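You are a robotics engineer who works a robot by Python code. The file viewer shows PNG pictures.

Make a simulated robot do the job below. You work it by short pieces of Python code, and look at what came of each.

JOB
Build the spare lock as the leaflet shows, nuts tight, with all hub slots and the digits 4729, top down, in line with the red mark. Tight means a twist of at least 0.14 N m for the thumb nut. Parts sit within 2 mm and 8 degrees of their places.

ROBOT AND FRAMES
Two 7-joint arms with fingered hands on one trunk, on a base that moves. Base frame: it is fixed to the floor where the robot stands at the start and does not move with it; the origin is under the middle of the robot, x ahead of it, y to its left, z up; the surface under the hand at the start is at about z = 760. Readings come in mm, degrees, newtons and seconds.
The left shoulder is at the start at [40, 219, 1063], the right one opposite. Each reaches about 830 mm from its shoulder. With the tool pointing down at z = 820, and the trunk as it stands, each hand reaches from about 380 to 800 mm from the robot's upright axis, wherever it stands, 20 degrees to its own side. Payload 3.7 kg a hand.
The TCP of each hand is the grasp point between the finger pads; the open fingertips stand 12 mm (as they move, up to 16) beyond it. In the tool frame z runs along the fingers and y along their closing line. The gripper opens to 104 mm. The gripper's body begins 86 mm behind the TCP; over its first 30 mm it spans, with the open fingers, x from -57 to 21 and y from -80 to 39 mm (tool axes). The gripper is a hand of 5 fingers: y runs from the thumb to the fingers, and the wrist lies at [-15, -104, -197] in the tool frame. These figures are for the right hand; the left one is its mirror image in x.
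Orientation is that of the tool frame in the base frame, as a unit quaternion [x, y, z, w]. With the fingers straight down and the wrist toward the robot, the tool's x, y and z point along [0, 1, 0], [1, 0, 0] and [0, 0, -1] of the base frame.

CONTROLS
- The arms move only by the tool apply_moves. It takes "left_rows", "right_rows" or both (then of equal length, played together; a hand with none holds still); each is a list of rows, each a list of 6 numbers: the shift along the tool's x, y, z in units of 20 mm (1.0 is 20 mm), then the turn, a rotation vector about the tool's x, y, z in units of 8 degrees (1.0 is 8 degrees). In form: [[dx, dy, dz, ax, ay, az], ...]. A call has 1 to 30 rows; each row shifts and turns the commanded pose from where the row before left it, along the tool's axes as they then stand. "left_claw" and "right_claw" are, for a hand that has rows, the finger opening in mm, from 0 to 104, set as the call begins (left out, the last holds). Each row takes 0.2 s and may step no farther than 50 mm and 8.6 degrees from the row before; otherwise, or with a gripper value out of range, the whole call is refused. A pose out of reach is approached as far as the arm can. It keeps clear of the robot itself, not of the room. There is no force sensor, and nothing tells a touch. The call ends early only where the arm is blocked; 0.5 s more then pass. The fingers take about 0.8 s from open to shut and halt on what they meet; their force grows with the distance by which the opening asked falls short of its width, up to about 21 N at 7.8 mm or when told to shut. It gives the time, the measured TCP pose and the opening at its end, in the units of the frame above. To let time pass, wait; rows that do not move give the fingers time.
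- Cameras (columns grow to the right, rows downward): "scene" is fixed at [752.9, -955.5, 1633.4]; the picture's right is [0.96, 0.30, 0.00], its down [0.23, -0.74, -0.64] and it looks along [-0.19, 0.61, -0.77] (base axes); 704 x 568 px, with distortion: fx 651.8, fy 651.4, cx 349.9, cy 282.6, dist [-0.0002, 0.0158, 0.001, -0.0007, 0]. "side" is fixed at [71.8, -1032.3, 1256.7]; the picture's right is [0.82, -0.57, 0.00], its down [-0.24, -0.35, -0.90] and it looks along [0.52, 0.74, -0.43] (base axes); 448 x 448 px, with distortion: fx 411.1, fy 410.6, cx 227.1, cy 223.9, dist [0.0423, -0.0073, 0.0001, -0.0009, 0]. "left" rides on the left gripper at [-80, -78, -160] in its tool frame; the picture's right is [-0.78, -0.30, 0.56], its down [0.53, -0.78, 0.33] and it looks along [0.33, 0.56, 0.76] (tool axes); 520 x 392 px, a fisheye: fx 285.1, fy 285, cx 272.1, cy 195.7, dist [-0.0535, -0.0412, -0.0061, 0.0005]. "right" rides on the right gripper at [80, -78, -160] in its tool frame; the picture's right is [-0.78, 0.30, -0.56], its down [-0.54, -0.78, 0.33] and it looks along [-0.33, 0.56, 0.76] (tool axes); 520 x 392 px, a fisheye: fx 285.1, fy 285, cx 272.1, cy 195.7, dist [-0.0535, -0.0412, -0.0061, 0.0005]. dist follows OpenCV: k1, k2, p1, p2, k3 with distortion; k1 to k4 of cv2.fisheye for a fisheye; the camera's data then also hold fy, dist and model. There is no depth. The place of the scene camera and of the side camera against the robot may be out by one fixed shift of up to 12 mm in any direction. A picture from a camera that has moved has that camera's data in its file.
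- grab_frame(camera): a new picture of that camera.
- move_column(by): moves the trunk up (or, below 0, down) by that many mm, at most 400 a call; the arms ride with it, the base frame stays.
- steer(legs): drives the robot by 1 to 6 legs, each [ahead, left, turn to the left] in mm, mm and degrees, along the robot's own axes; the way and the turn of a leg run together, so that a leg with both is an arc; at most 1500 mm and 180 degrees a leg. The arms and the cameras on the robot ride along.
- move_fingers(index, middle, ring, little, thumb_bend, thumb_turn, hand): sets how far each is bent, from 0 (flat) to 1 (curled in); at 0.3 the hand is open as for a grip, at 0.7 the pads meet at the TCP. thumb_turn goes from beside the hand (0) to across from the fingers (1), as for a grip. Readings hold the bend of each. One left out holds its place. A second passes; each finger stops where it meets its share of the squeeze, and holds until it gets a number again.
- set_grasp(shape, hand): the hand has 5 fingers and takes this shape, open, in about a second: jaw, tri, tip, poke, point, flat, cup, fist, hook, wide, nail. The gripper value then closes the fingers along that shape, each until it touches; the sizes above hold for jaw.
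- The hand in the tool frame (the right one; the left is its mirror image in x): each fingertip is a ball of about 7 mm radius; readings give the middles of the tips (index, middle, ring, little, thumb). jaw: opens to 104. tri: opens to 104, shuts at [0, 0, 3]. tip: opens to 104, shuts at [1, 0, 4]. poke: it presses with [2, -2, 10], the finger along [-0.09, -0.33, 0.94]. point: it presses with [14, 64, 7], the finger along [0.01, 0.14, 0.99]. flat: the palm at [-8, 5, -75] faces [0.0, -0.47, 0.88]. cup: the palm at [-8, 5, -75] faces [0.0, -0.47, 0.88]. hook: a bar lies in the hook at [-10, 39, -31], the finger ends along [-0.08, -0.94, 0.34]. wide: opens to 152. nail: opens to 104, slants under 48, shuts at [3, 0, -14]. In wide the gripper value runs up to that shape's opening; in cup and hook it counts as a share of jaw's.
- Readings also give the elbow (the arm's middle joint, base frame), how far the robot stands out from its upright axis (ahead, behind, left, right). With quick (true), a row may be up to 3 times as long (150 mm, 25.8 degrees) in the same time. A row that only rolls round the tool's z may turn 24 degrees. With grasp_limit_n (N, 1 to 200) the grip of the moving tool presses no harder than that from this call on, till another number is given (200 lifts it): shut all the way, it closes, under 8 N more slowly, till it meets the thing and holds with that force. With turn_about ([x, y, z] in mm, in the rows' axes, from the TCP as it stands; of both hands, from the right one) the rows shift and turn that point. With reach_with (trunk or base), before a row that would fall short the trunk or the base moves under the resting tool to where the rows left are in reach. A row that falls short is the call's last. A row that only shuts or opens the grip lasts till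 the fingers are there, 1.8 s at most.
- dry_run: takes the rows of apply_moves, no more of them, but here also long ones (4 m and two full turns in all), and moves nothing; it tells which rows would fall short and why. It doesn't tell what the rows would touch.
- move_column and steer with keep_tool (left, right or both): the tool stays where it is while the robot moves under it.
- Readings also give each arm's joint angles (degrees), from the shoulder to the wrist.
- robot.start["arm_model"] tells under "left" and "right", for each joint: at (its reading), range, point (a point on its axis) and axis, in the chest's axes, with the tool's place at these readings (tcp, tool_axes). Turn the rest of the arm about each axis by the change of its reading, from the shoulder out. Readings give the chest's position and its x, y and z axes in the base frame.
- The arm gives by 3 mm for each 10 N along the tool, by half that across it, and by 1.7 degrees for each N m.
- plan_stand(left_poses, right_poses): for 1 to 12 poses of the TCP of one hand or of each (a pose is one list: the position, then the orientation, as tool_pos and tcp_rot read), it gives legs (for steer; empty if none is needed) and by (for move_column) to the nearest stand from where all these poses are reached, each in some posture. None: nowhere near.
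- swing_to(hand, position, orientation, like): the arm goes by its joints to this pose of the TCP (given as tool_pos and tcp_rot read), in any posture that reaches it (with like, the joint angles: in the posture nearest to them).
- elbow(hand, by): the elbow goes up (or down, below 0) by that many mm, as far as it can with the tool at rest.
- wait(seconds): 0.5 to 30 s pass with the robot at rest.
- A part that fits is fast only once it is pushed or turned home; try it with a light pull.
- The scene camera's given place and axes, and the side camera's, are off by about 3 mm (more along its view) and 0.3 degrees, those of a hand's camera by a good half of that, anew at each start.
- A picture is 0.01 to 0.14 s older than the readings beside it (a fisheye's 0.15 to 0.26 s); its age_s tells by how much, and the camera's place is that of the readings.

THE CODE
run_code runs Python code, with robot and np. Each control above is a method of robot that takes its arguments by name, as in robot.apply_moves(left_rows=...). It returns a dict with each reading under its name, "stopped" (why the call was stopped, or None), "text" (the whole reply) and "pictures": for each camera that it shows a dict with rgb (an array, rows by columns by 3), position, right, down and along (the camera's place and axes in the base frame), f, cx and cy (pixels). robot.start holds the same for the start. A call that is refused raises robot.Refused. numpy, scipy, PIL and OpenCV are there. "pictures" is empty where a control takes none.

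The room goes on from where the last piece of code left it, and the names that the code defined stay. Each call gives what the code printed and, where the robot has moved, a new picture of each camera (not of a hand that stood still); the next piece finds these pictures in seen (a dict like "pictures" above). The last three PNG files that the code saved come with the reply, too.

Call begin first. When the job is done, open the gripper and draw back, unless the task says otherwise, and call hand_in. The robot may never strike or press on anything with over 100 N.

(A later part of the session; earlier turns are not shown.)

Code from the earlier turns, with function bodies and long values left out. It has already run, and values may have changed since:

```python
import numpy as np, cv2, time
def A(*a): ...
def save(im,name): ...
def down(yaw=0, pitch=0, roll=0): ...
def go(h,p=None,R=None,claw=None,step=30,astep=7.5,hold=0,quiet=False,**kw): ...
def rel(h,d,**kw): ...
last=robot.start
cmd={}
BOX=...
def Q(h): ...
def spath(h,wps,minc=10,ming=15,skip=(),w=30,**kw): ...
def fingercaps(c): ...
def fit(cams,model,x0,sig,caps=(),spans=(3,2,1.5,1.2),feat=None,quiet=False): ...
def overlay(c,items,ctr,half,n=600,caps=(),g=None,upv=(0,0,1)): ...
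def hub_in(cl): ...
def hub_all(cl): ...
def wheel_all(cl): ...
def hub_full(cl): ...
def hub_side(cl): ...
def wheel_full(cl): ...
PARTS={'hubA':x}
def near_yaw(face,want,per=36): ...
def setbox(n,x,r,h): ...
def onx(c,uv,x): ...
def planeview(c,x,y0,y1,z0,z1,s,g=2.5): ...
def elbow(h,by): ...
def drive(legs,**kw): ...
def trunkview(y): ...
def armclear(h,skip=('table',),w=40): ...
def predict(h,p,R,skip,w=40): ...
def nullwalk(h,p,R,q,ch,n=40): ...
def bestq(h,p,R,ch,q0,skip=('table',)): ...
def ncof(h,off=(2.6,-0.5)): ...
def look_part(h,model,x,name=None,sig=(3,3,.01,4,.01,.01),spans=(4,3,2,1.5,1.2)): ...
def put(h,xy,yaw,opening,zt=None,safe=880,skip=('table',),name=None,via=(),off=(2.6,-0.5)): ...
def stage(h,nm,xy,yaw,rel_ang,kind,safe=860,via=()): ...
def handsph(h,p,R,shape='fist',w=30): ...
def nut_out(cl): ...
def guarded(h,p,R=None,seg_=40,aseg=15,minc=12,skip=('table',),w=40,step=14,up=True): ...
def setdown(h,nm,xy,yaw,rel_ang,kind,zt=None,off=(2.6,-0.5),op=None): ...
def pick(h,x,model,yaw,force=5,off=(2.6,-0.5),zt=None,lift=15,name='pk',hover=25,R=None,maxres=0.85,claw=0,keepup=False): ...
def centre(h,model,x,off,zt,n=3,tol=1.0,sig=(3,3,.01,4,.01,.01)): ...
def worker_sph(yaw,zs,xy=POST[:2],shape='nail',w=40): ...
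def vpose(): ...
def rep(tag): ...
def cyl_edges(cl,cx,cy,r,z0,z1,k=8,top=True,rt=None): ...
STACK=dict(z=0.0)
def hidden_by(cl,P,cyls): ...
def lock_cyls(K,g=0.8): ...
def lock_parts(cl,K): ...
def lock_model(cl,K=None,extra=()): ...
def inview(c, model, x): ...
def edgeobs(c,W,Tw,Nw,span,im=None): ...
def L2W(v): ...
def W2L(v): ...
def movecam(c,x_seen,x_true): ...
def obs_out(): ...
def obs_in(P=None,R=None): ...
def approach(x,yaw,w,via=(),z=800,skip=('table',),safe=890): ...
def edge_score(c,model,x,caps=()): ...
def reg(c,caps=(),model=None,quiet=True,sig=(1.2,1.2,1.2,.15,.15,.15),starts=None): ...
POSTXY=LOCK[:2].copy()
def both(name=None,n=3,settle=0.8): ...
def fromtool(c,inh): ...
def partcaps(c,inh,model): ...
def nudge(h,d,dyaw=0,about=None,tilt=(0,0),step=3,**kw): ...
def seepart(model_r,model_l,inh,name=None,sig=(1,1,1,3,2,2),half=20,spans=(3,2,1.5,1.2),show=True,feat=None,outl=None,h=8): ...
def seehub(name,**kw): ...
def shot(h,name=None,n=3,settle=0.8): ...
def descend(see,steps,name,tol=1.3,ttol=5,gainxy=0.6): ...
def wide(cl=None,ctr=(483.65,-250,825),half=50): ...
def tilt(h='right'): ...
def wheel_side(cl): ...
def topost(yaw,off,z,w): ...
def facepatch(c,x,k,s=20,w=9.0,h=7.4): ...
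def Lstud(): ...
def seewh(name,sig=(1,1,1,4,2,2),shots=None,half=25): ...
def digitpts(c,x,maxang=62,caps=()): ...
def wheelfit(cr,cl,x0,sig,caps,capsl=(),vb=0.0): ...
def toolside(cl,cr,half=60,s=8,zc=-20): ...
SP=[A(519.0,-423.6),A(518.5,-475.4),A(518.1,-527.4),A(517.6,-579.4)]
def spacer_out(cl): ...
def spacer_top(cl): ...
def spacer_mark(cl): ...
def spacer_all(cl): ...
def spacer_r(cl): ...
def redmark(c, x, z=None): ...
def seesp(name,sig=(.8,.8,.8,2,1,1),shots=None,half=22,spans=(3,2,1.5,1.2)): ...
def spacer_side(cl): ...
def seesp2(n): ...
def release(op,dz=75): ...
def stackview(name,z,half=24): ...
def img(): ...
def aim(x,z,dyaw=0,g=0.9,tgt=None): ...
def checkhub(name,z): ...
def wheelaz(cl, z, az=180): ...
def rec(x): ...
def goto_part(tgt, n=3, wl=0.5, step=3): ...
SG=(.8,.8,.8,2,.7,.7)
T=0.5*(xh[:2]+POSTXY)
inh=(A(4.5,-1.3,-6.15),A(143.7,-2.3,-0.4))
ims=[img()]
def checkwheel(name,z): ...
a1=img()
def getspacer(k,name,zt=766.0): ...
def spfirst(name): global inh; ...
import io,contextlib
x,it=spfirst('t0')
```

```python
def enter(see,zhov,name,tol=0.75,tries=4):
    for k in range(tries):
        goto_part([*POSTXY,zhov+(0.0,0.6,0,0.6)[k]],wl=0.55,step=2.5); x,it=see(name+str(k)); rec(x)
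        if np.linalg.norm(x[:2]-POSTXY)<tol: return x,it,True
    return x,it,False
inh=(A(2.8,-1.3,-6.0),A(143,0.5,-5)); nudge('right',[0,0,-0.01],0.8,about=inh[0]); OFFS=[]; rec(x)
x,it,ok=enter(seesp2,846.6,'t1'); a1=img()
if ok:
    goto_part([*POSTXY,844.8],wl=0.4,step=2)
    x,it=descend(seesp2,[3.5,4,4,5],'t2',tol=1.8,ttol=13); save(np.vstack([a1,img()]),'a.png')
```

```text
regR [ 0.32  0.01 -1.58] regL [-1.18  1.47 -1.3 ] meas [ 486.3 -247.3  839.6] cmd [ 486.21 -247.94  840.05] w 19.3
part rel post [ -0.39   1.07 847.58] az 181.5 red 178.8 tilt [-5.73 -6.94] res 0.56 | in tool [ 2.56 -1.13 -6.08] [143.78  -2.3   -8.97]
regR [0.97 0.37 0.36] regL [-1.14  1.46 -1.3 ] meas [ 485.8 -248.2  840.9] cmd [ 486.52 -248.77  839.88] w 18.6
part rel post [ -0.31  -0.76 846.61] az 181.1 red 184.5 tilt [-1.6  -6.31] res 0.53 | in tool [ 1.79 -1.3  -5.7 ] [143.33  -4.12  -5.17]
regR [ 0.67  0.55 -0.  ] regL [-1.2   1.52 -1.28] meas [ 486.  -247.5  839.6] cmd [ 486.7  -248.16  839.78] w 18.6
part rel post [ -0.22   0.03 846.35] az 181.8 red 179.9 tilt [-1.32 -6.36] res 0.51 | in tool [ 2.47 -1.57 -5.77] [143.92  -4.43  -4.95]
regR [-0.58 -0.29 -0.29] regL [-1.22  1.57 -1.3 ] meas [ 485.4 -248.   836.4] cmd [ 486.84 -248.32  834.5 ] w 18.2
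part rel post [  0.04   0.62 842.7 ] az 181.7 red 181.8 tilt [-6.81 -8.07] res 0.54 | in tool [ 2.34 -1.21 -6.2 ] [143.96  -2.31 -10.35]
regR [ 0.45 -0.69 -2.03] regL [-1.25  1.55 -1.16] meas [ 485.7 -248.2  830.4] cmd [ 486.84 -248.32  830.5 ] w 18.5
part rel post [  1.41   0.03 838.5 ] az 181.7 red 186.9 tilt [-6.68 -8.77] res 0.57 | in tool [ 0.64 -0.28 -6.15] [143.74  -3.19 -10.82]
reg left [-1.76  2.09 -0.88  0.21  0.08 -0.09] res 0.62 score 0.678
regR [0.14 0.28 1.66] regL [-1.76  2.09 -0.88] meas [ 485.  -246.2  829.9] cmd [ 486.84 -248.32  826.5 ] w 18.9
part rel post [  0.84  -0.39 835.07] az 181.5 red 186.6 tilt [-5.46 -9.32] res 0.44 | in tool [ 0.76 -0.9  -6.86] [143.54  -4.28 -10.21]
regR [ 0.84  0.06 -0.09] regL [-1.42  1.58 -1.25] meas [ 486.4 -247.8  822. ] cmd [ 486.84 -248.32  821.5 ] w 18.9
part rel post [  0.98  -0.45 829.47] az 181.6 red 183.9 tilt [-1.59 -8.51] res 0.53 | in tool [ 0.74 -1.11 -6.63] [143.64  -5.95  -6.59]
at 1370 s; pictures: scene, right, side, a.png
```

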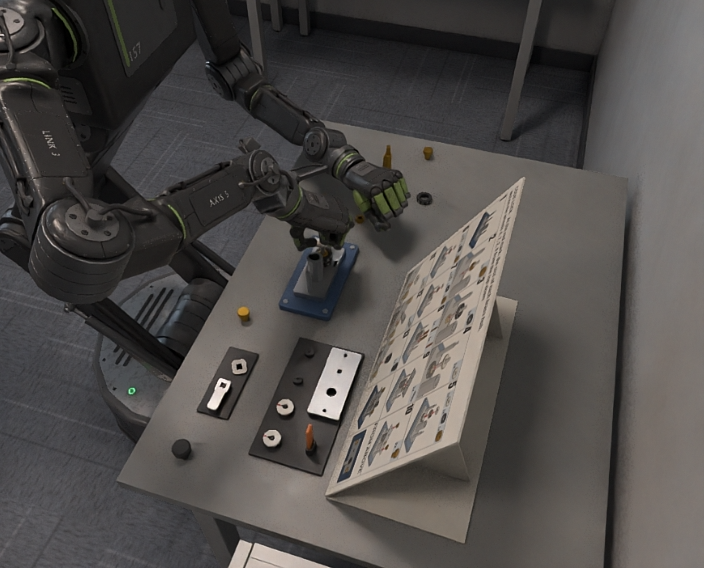

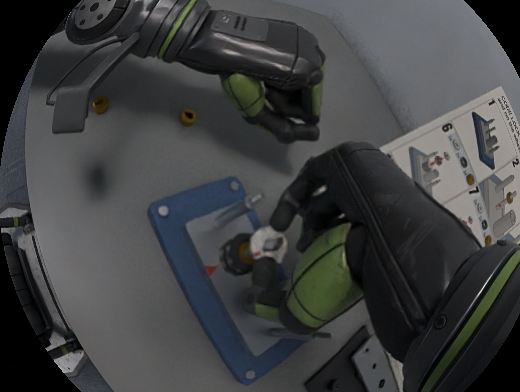

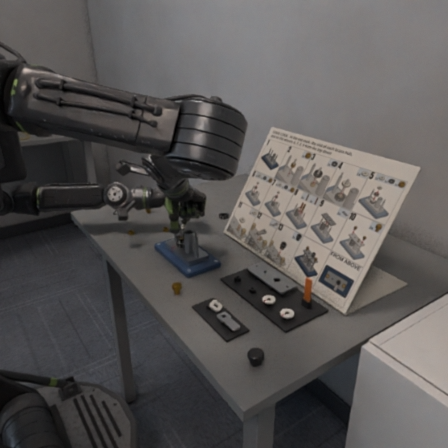

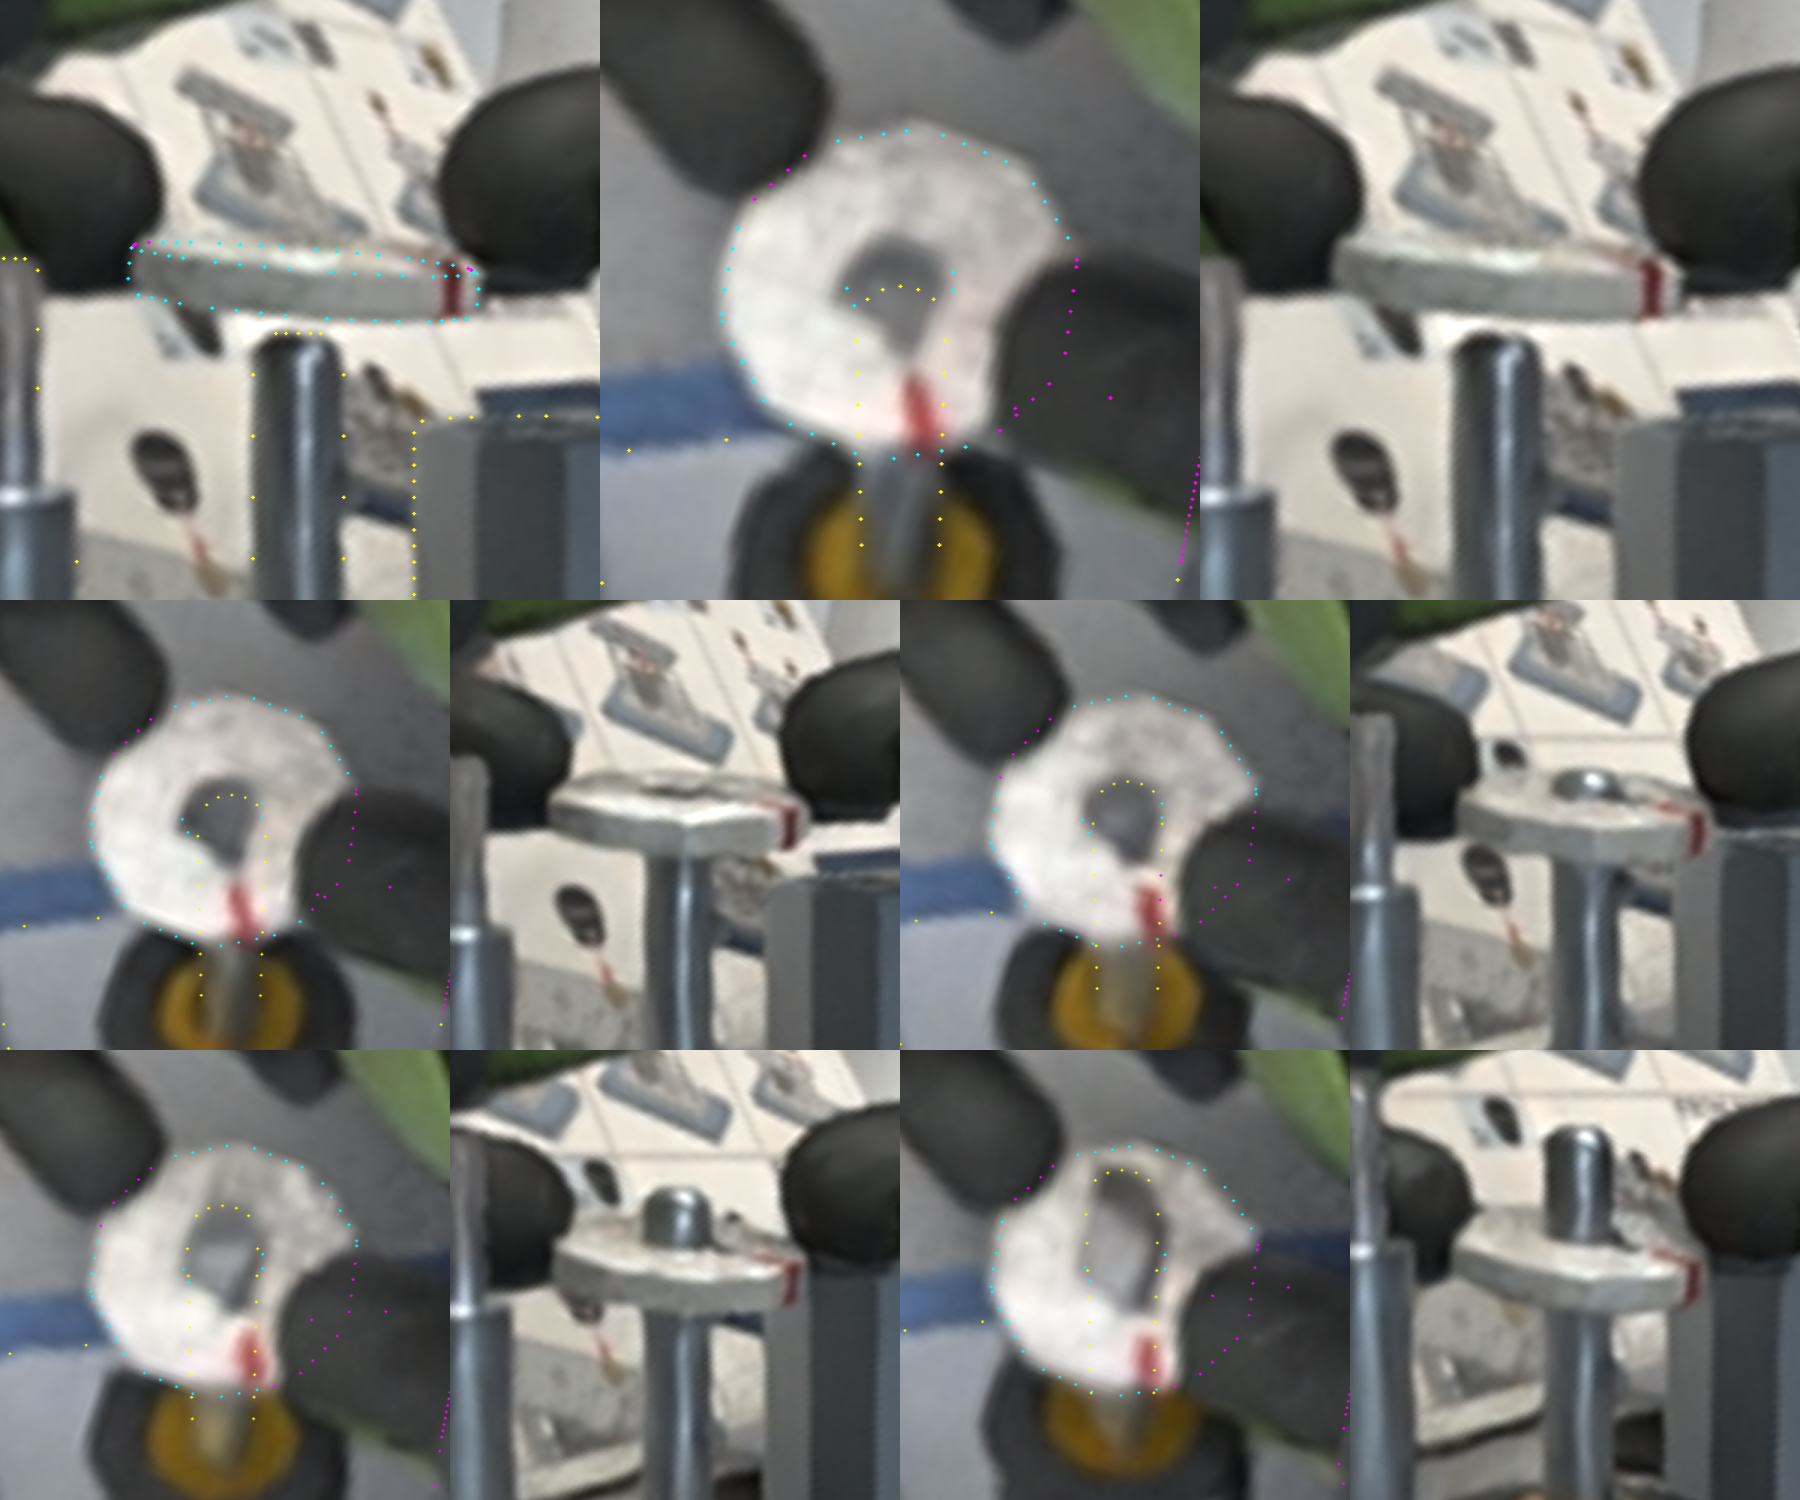

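```python
inh=(A(1.0,-1.1,-6.5),A(146,-4.5,-8))
nudge('right',[0,-0.4,-3],-3.0,about=inh[0],step=1.5)
x,it=descend(seesp2,[3,4,4,4],'t3',tol=2,ttol=15); print(np.round(A(last['right_fingertips']).ravel(),1))
```

```text
reg left [-1.6   1.72 -1.25  0.08  0.11 -0.03] res 0.63 score 0.676
regR [-0.17 -0.25 -1.58] regL [-1.6   1.72 -1.25] meas [ 485.7 -248.   816.1] cmd [ 486.83 -248.8   815.5 ] w 19.1
part rel post [  1.03  -0.77 824.63] az 181.8 red 181.3 tilt [-2.44 -9.39] res 0.49 | in tool [ 0.55 -1.43 -6.79] [146.72  -6.95  -7.49]
regR [-0.18 -0.62 -0.31] regL [-1.02  1.42 -1.32] meas [ 485.4 -247.9  812.7] cmd [ 486.83 -248.8   811.5 ] w 19.4
part rel post [  1.54   0.21 819.93] az 182.0 red 182.3 tilt [ -4.39 -10.67] res 0.51 | in tool [ 1.08 -0.56 -6.42] [146.7   -6.93  -9.88]
regR [-0.2  -1.22  0.03] regL [-1.11  1.47 -1.33] meas [ 485.9 -248.6  809.4] cmd [ 486.83 -248.8   807.5 ] w 19.4
part rel post [  0.76   0.09 816.6 ] az 181.8 red 181.4 tilt [-4.99 -9.52] res 0.55 | in tool [ 1.39 -1.23 -6.81] [146.64  -5.57  -9.6 ]
regR [ 0.61 -0.64 -1.18] regL [-1.04  1.34 -1.41] meas [ 486.7 -248.7  805.9] cmd [ 486.83 -248.8   803.5 ] w 19.4
part rel post [  0.75  -0.19 813.37] az 182.1 red 181.6 tilt [-5.48 -9.45] res 0.40 | in tool [ 1.3  -1.12 -6.85] [147.05  -5.24 -10.  ]
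[  3.7  16.5 -15.2  -9.4  -3.5 -56.9 -25.4  -5.4 -63.9 -35.1  -5.9 -69.7   1.9 -19.7 -14.8]
at 1379 s; pictures: scene, right, side, a.png
```

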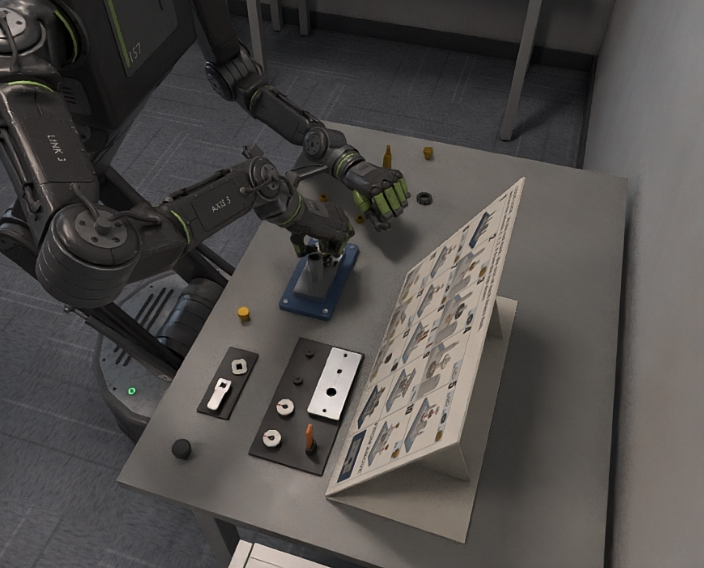

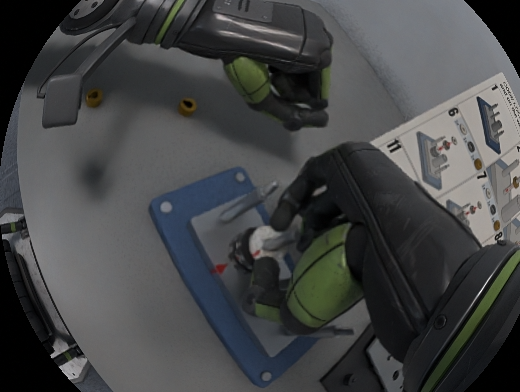

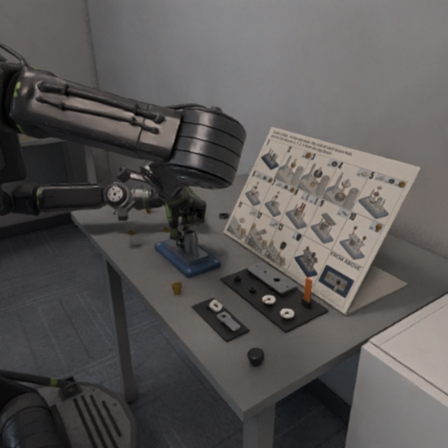

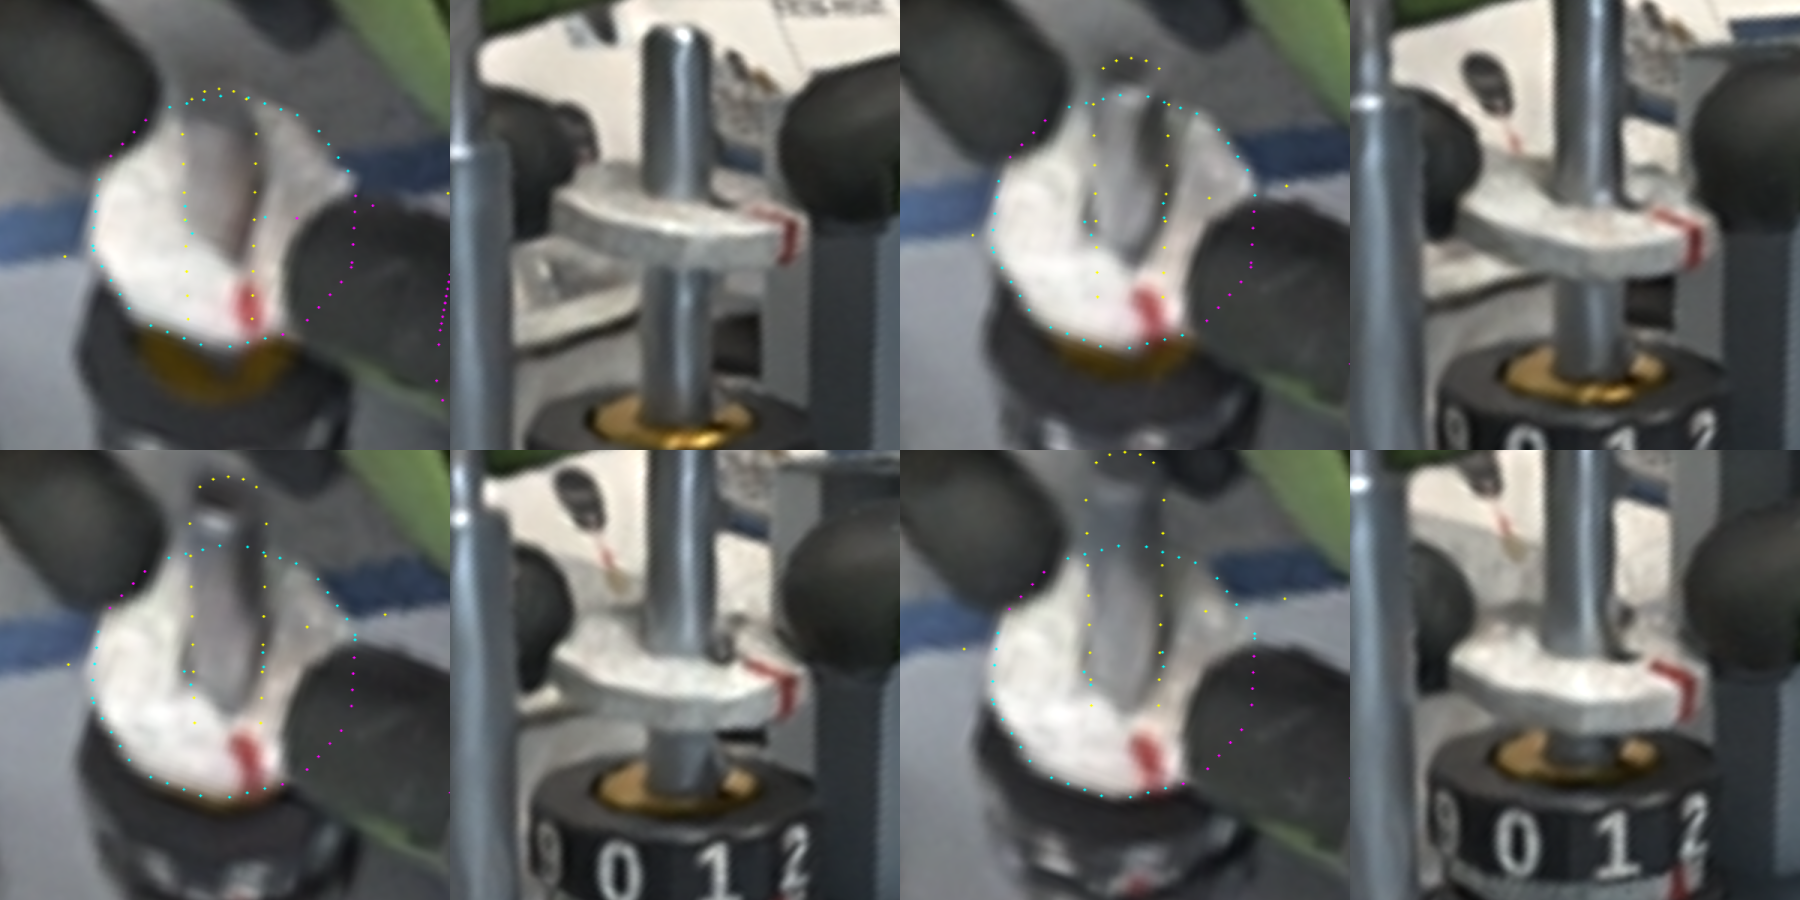

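```python
def checkspacer(name,z):
    cr,cl=stackview(name,z)
    xs=fit([cr,cl],lambda c_:(spacer_r if c_[2]>100 else spacer_side)(c_),A(*POSTXY,z,180,0,0),(.6,.6,.8,4,1.5,1.5),caps=fingercaps(cr)); rm=redmark(cr,xs); print('red',None if rm is None else xs[3]+rm)
    ws=[wheelaz(cl,zz) for zz in np.arange(785.2,z,12)]
    save(np.hstack([overlay(cl,[(spacer_side,xs)],A(*POSTXY,z-6),27,600,cl['caps']),overlay(cr,[(spacer_r,xs)],xs[:3],25,600,cr['caps']),overlay(cl,[],A(*POSTXY,z-6),27,600)]),'a.png'); return xs
inh=(A(1.3,-1.1,-6.8),A(147,-5,-9))
x,it=descend(seesp2,[3.8],'t4',tol=2.5,ttol=16)
x,it=descend(seesp2,[min(3,x[2]-807.0)],'t5',tol=2.5,ttol=16); a1=img()
if x[2]<808.3:
    release(30,55); xs=checkspacer('j5',805.9); save(np.vstack([np.hstack([a1,a1*0]),img()]),'a.png')
```

```text
regR [0.35 0.27 0.06] regL [-1.22  1.5  -1.28] meas [ 486.2 -247.5  800.1] cmd [ 486.83 -248.8   799.7 ] w 19.7
part rel post [  0.64  -0.59 808.94] az 182.9 red 181.8 tilt [-3.69 -9.33] res 0.42 | in tool [ 0.93 -1.51 -7.35] [147.74  -6.05  -8.46]
regR [-0.62 -1.74  0.47] regL [-1.19  1.51 -1.39] meas [ 485.8 -249.7  800.1] cmd [ 486.83 -248.8   797.76] w 18.8
part rel post [  0.67  -0.4  807.21] az 182.0 red 181.4 tilt [-1.78 -8.73] res 0.44 | in tool [ 1.22 -1.1  -7.65] [147.03  -6.68  -6.65]
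fit [ 483.8  -247.32  805.95  179.85   -0.4    -0.93] sd [0.1  0.11 0.06 1.56 0.29 0.4 ] res 0.46 n [37, 54]
red 179.0610567555718
wheel at [ -0.27  -0.2  785.17] az 178.2 from 4 digits
wheel at [  0.29   0.21 796.92] az 177.0 from 3 digits
at 1389 s; pictures: scene, right, side, a.png
```

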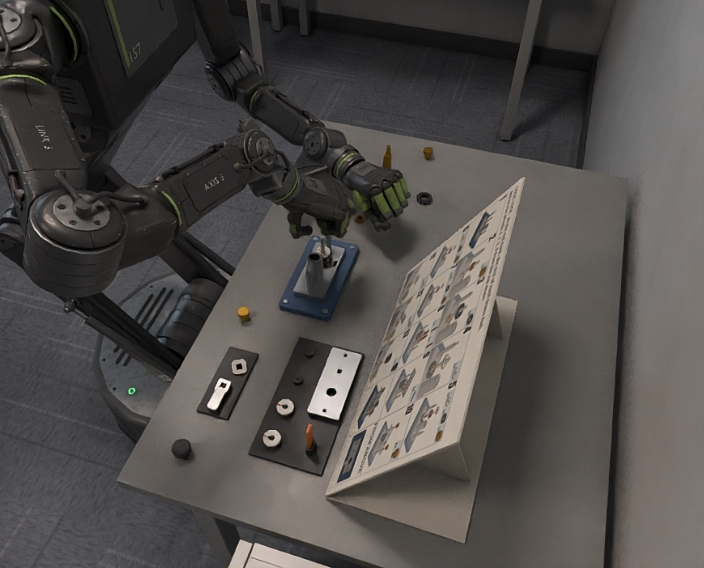

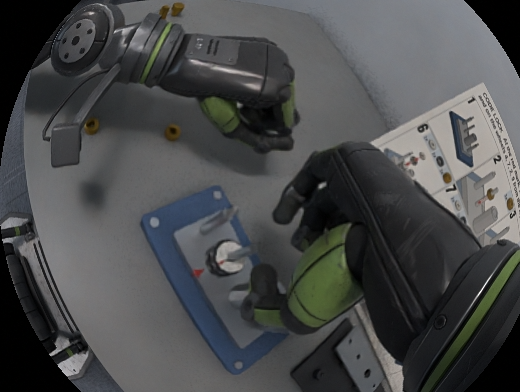

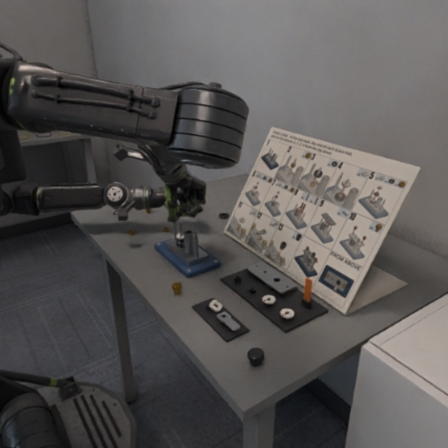

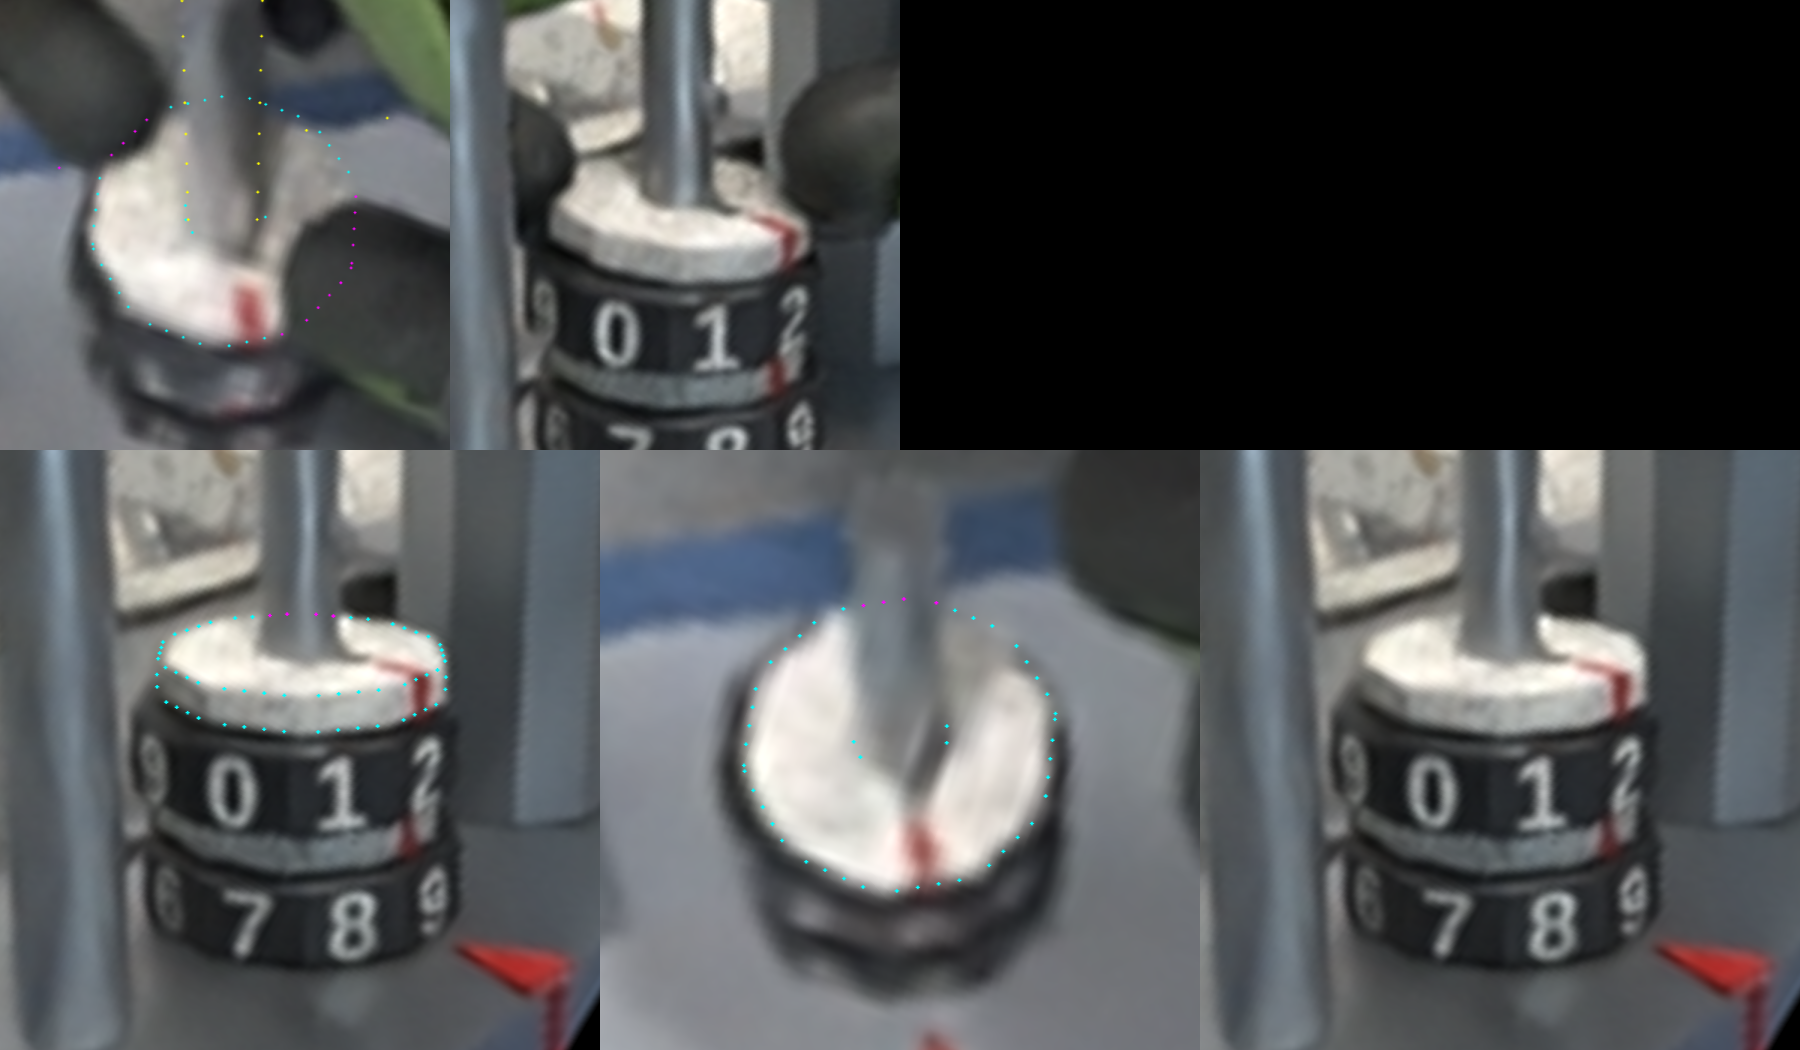

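```python
STACK['z']=24.0
def gethub(nm,az,name):
    rel('right',[0,0,890-cmd['right'][0][2]],quiet=True); obs_out()
    x=PARTS[nm].copy(); x[3]=az
    approach(x,az-143.5,26,z=790,safe=890)
    c,x=look_part('right',hub_all,x,name+'a',sig=(4,4,.01,5,.01,.01)); az=0.6*az+0.4*x[3]; x[3]=az
    x=pick('right',x,hub_all,az-143.5,name=name,off=(3.0,-1.0)); BOX.pop(nm,None); save(img(),'b.png')
def hubfirst(name):
    global inh,OFFS
    topost(36.8,(3.0,-1.8,-7.0),853,12); obs_in()
    inh=(A(3.0,-1.8,-7.0),A(143.5,0,0))
    x,it=seehub(name,sig=(1.2,1.2,1.2,3,3,3)); OFFS=[]; rec(x); inh=(0.5*(it[0]+inh[0]),0.5*(it[1]+inh[1])); return x,it
gethub('hubC',176,'hC5')
x,it=hubfirst('n0'); a1=img()
x,it,ok=enter(seehub,846.2,'n1'); print(ok); save(np.vstack([a1,img()]),'a.png')
```

```text
clear 30 hubC, gap 165; every row is in reach
right at [424.5 -77.2 789.9] err [-1.19 -1.82 -0.1 ] [-0.4   0.22  0.11] w 26.3 t 1398.3
fit [426.01 -76.23 760.   181.67  -0.     0.  ] sd [0.12 0.09 0.01 1.57 0.01 0.01] res 0.63 n [65]
fit [426.85 -75.62 760.   180.35  -0.     0.  ] sd [0.13 0.09 0.01 2.32 0.01 0.01] res 0.65 n [57]
fit [426.3  -77.13 760.   180.37  -0.     0.  ] sd [0.11 0.09 0.01 2.18 0.01 0.01] res 0.52 n [53]
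fit [425.53 -75.38 760.   181.06  -0.    -0.  ] sd [0.11 0.09 0.01 1.81 0.01 0.01] res 0.55 n [55]
fit [426.06 -76.66 760.   179.59  -0.    -0.  ] sd [0.11 0.08 0.01 1.61 0.01 0.01] res 0.50 n [63]
last miss (tool) [ 0.21 -0.45  0.  ] yaw 34.769214363126935 part 179.59065243832734
right at [428.6 -77.2 752.4] err [-0.9   1.41  1.48] [-0.04  0.41 -0.31] w 14.6 t 1407.9
width 11.5 [  3.2  11.7 -13.7   3.2 -15.1 -15.3]
clear 47 lock, gap 171; every row is in reach
right at [ 485.9 -248.8  885.9] err [-0.99 -0.48  0.9 ] [-0.15  0.46 -0.29] w 11.5 t 1414.4
regR [-0.24 -0.13  0.87] regL [-1.35  1.88 -1.52] meas [ 486.5 -251.1  846.6] cmd [ 487.27 -249.78  844.76] w 11.8
part rel post [ -1.24  -1.46 853.68] az 179.8 tilt [-0.5  -0.22] res 0.49 | in tool [ 4.67 -2.17 -7.88] [143.22  -0.25  -0.78]
regR [-0.02  0.13 -0.47] regL [-1.53  2.09 -1.45] meas [ 488.1 -247.1  838.5] cmd [ 488.51 -248.32  837.29] w 11.0
part rel post [  0.44   2.43 844.94] az 182.7 tilt [-0.71  1.58] res 0.47 | in tool [ 4.19 -1.62 -6.12] [146.07   1.15   0.06]
regR [-0.03 -0.51 -0.57] regL [-1.57  2.2  -1.4 ] meas [ 489.  -248.6  839.3] cmd [ 488.17 -250.21  838.86] w 11.2
part rel post [ -0.     1.61 847.25] az 180.1 tilt [-1.48  0.82] res 0.50 | in tool [ 4.75 -2.08 -7.27] [143.44   1.06  -0.85]
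regR [-0.2  -0.24 -0.39] regL [-1.56  2.16 -1.42] meas [ 487.8 -250.2  838.3] cmd [ 488.21 -251.13  837.84] w 11.2
part rel post [  0.29  -0.32 846.07] az 180.4 tilt [-0.47  0.79] res 0.43 | in tool [ 4.59 -1.76 -6.77] [143.87   0.56  -0.17]
True
at 1430 s; pictures: scene, right, side, b.png, a.png
```

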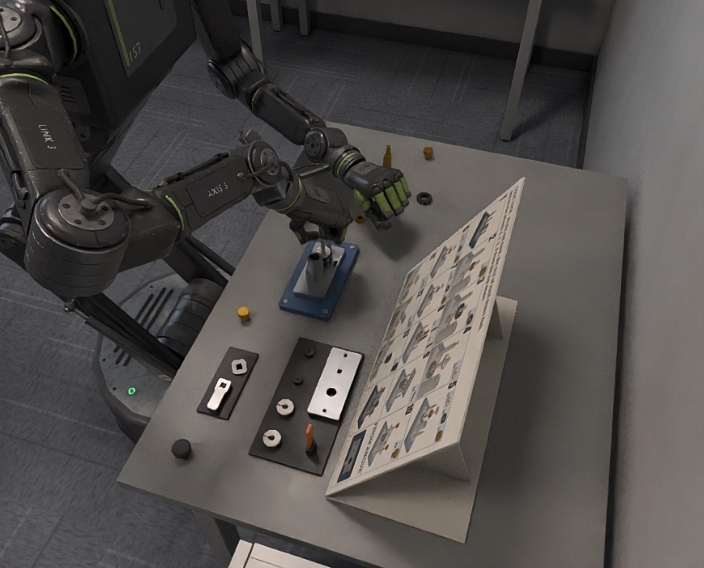

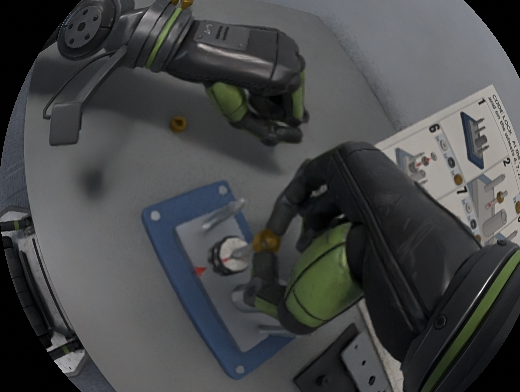

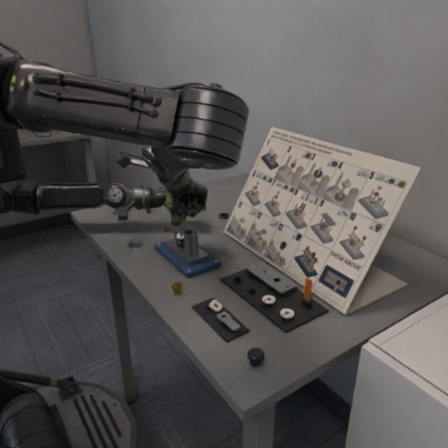

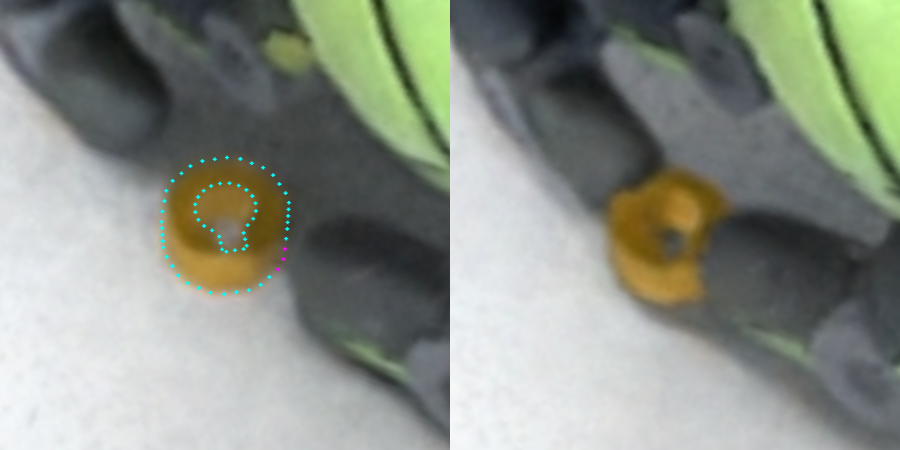

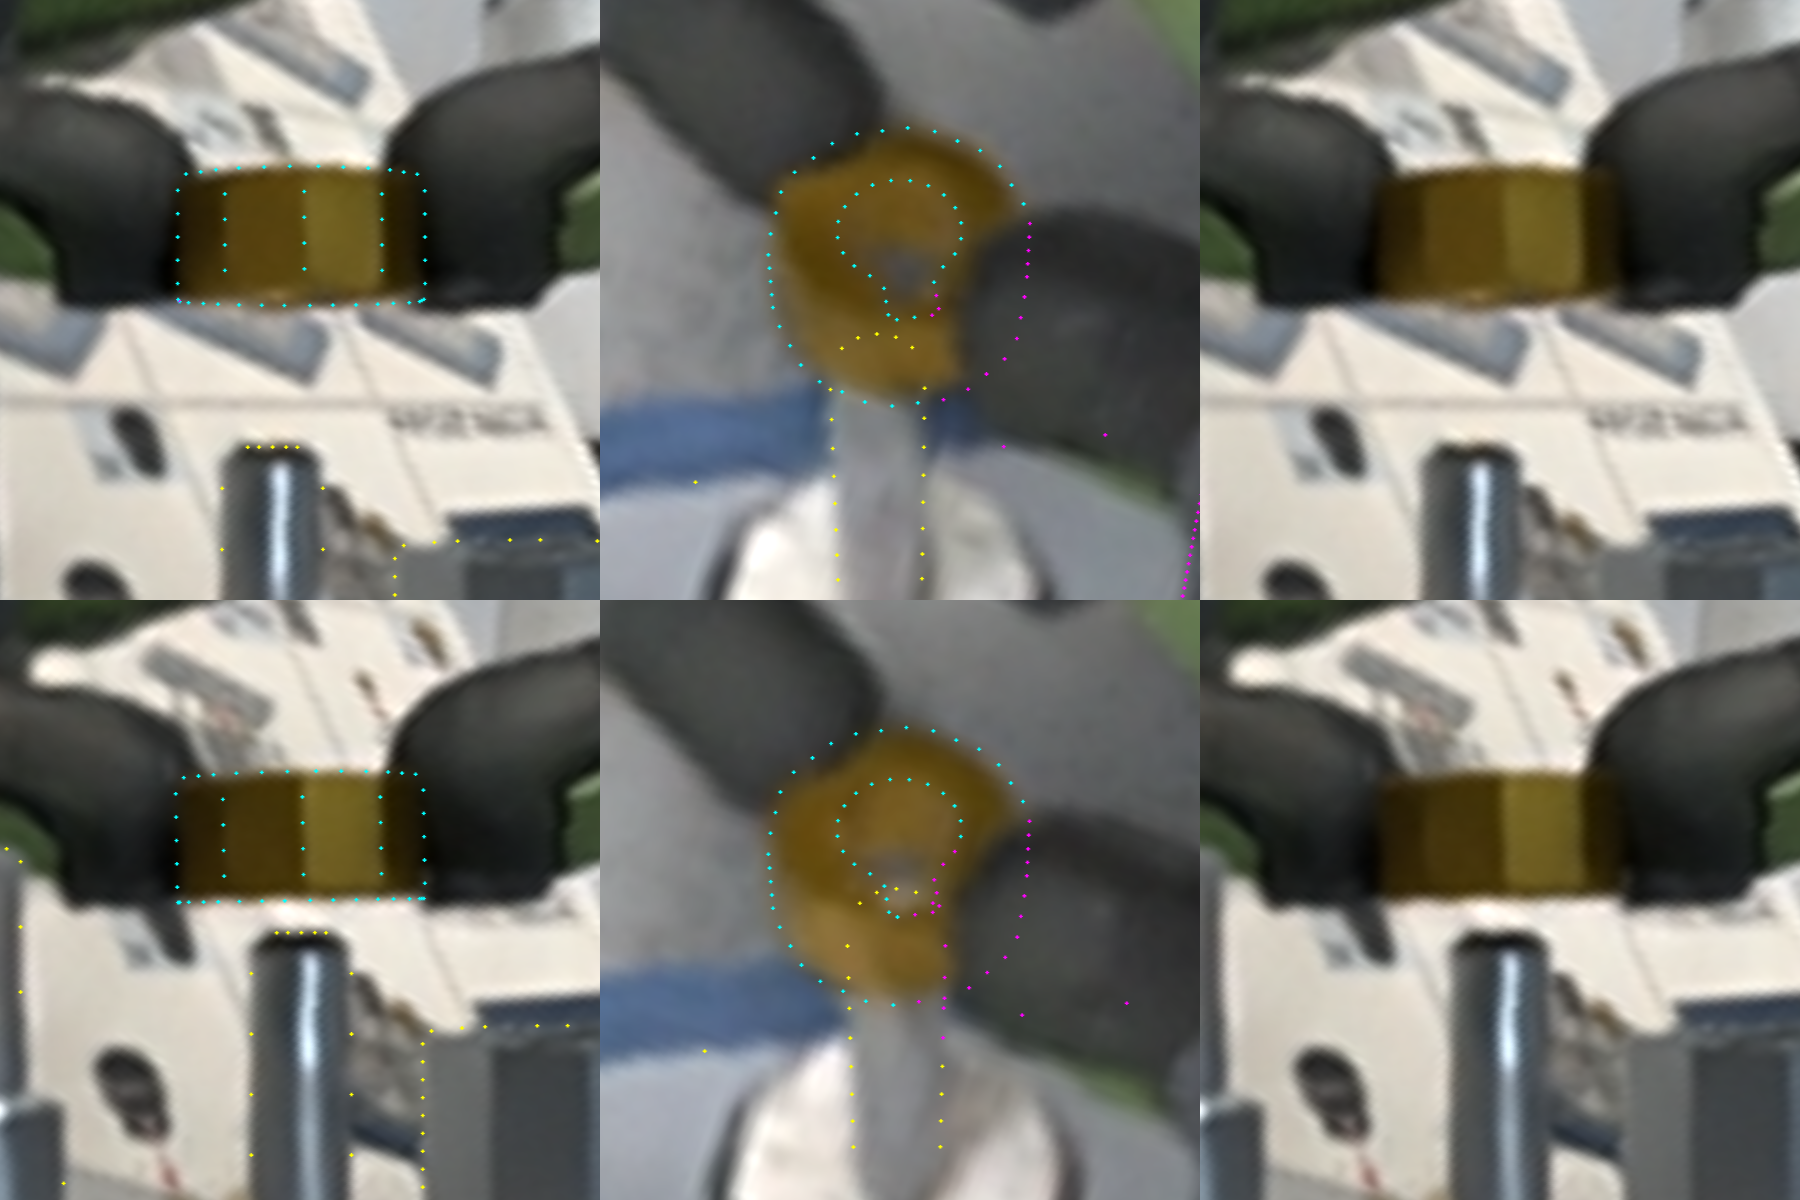

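```python
inh=(A(4.5,-1.9,-7.0),A(143.8,0.6,-0.3))
x,it=descend(seehub,[5,4,4.5,6,6,6],'n2',tol=1.8); a1=img()
if abs(it[0][2]+7)<1.8 and x[2]<816:
    x,it=descend(seehub,[x[2]-810.3],'n3',tol=1.8); save(np.vstack([a1,np.hstack([img(),img()*0])]),'a.png')
```

```text
regR [ 0.44 -0.42 -1.  ] regL [-1.57  2.2  -1.46] meas [ 488.3 -250.1  833.6] cmd [ 488.21 -251.13  832.84] w 11.3
part rel post [  0.29  -0.51 841.12] az 181.6 tilt [-2.2   0.57] res 0.47 | in tool [ 4.11 -1.84 -6.06] [145.08   1.28  -1.76]
regR [-0.7   0.16 -0.2 ] regL [-1.66  2.22 -1.42] meas [ 487.1 -249.6  829.3] cmd [ 488.21 -251.13  828.84] w 11.3
part rel post [ -0.35  -0.11 837.04] az 180.0 tilt [-1.03  1.11] res 0.48 | in tool [ 4.83 -2.02 -7.19] [143.36   1.15  -0.28]
reg right [ 0.45 -0.84 -0.6  -0.09  0.07 -0.09] res 0.63 score 0.576
regR [ 0.45 -0.84 -0.6 ] regL [-1.64  2.2  -1.3 ] meas [ 486.7 -251.   825.9] cmd [ 488.21 -251.13  824.34] w 11.7
part rel post [  0.05  -0.52 833.17] az 181.1 tilt [-2.75 -0.26] res 0.53 | in tool [ 4.04 -1.67 -6.31] [144.48   0.96  -2.54]
regR [ 0.71  0.02 -1.62] regL [-1.61  2.15 -1.37] meas [ 488.7 -250.3  818.8] cmd [ 488.21 -251.13  818.34] w 11.7
part rel post [  0.23  -0.37 827.28] az 181.5 tilt [-0.03  0.77] res 0.50 | in tool [ 4.21 -1.5  -6.1 ] [144.93   0.05   0.21]
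regR [ 0.29 -0.04 -1.59] regL [-1.75  2.12 -1.25] meas [ 487.4 -251.   814.2] cmd [ 488.21 -251.13  812.34] w 11.7
part rel post [ -0.18  -0.67 821.5 ] az 176.3 tilt [-0.47  0.97] res 0.50 | in tool [ 4.35 -1.63 -6.12] [139.67   0.5    0.03]
regR [-0.12 -0.06 -0.7 ] regL [-1.54  2.14 -1.31] meas [ 486.9 -249.6  807.6] cmd [ 488.21 -251.13  806.34] w 11.7
part rel post [ -0.64  -0.31 815.  ] az 179.6 tilt [0.34 2.3 ] res 0.46 | in tool [ 4.49 -2.09 -6.18] [142.95   1.16   1.48]
regR [ 0.37 -0.65 -1.  ] regL [-1.64  2.3  -1.35] meas [ 487.7 -250.   802.1] cmd [ 488.21 -251.13  801.65] w 11.7
part rel post [  0.25  -0.52 809.54] az 183.2 tilt [-2.22 -0.95] res 0.56 | in tool [ 3.44 -1.48 -6.25] [146.65   0.06  -2.64]
at 1445 s; pictures: scene, right, side, a.png
```

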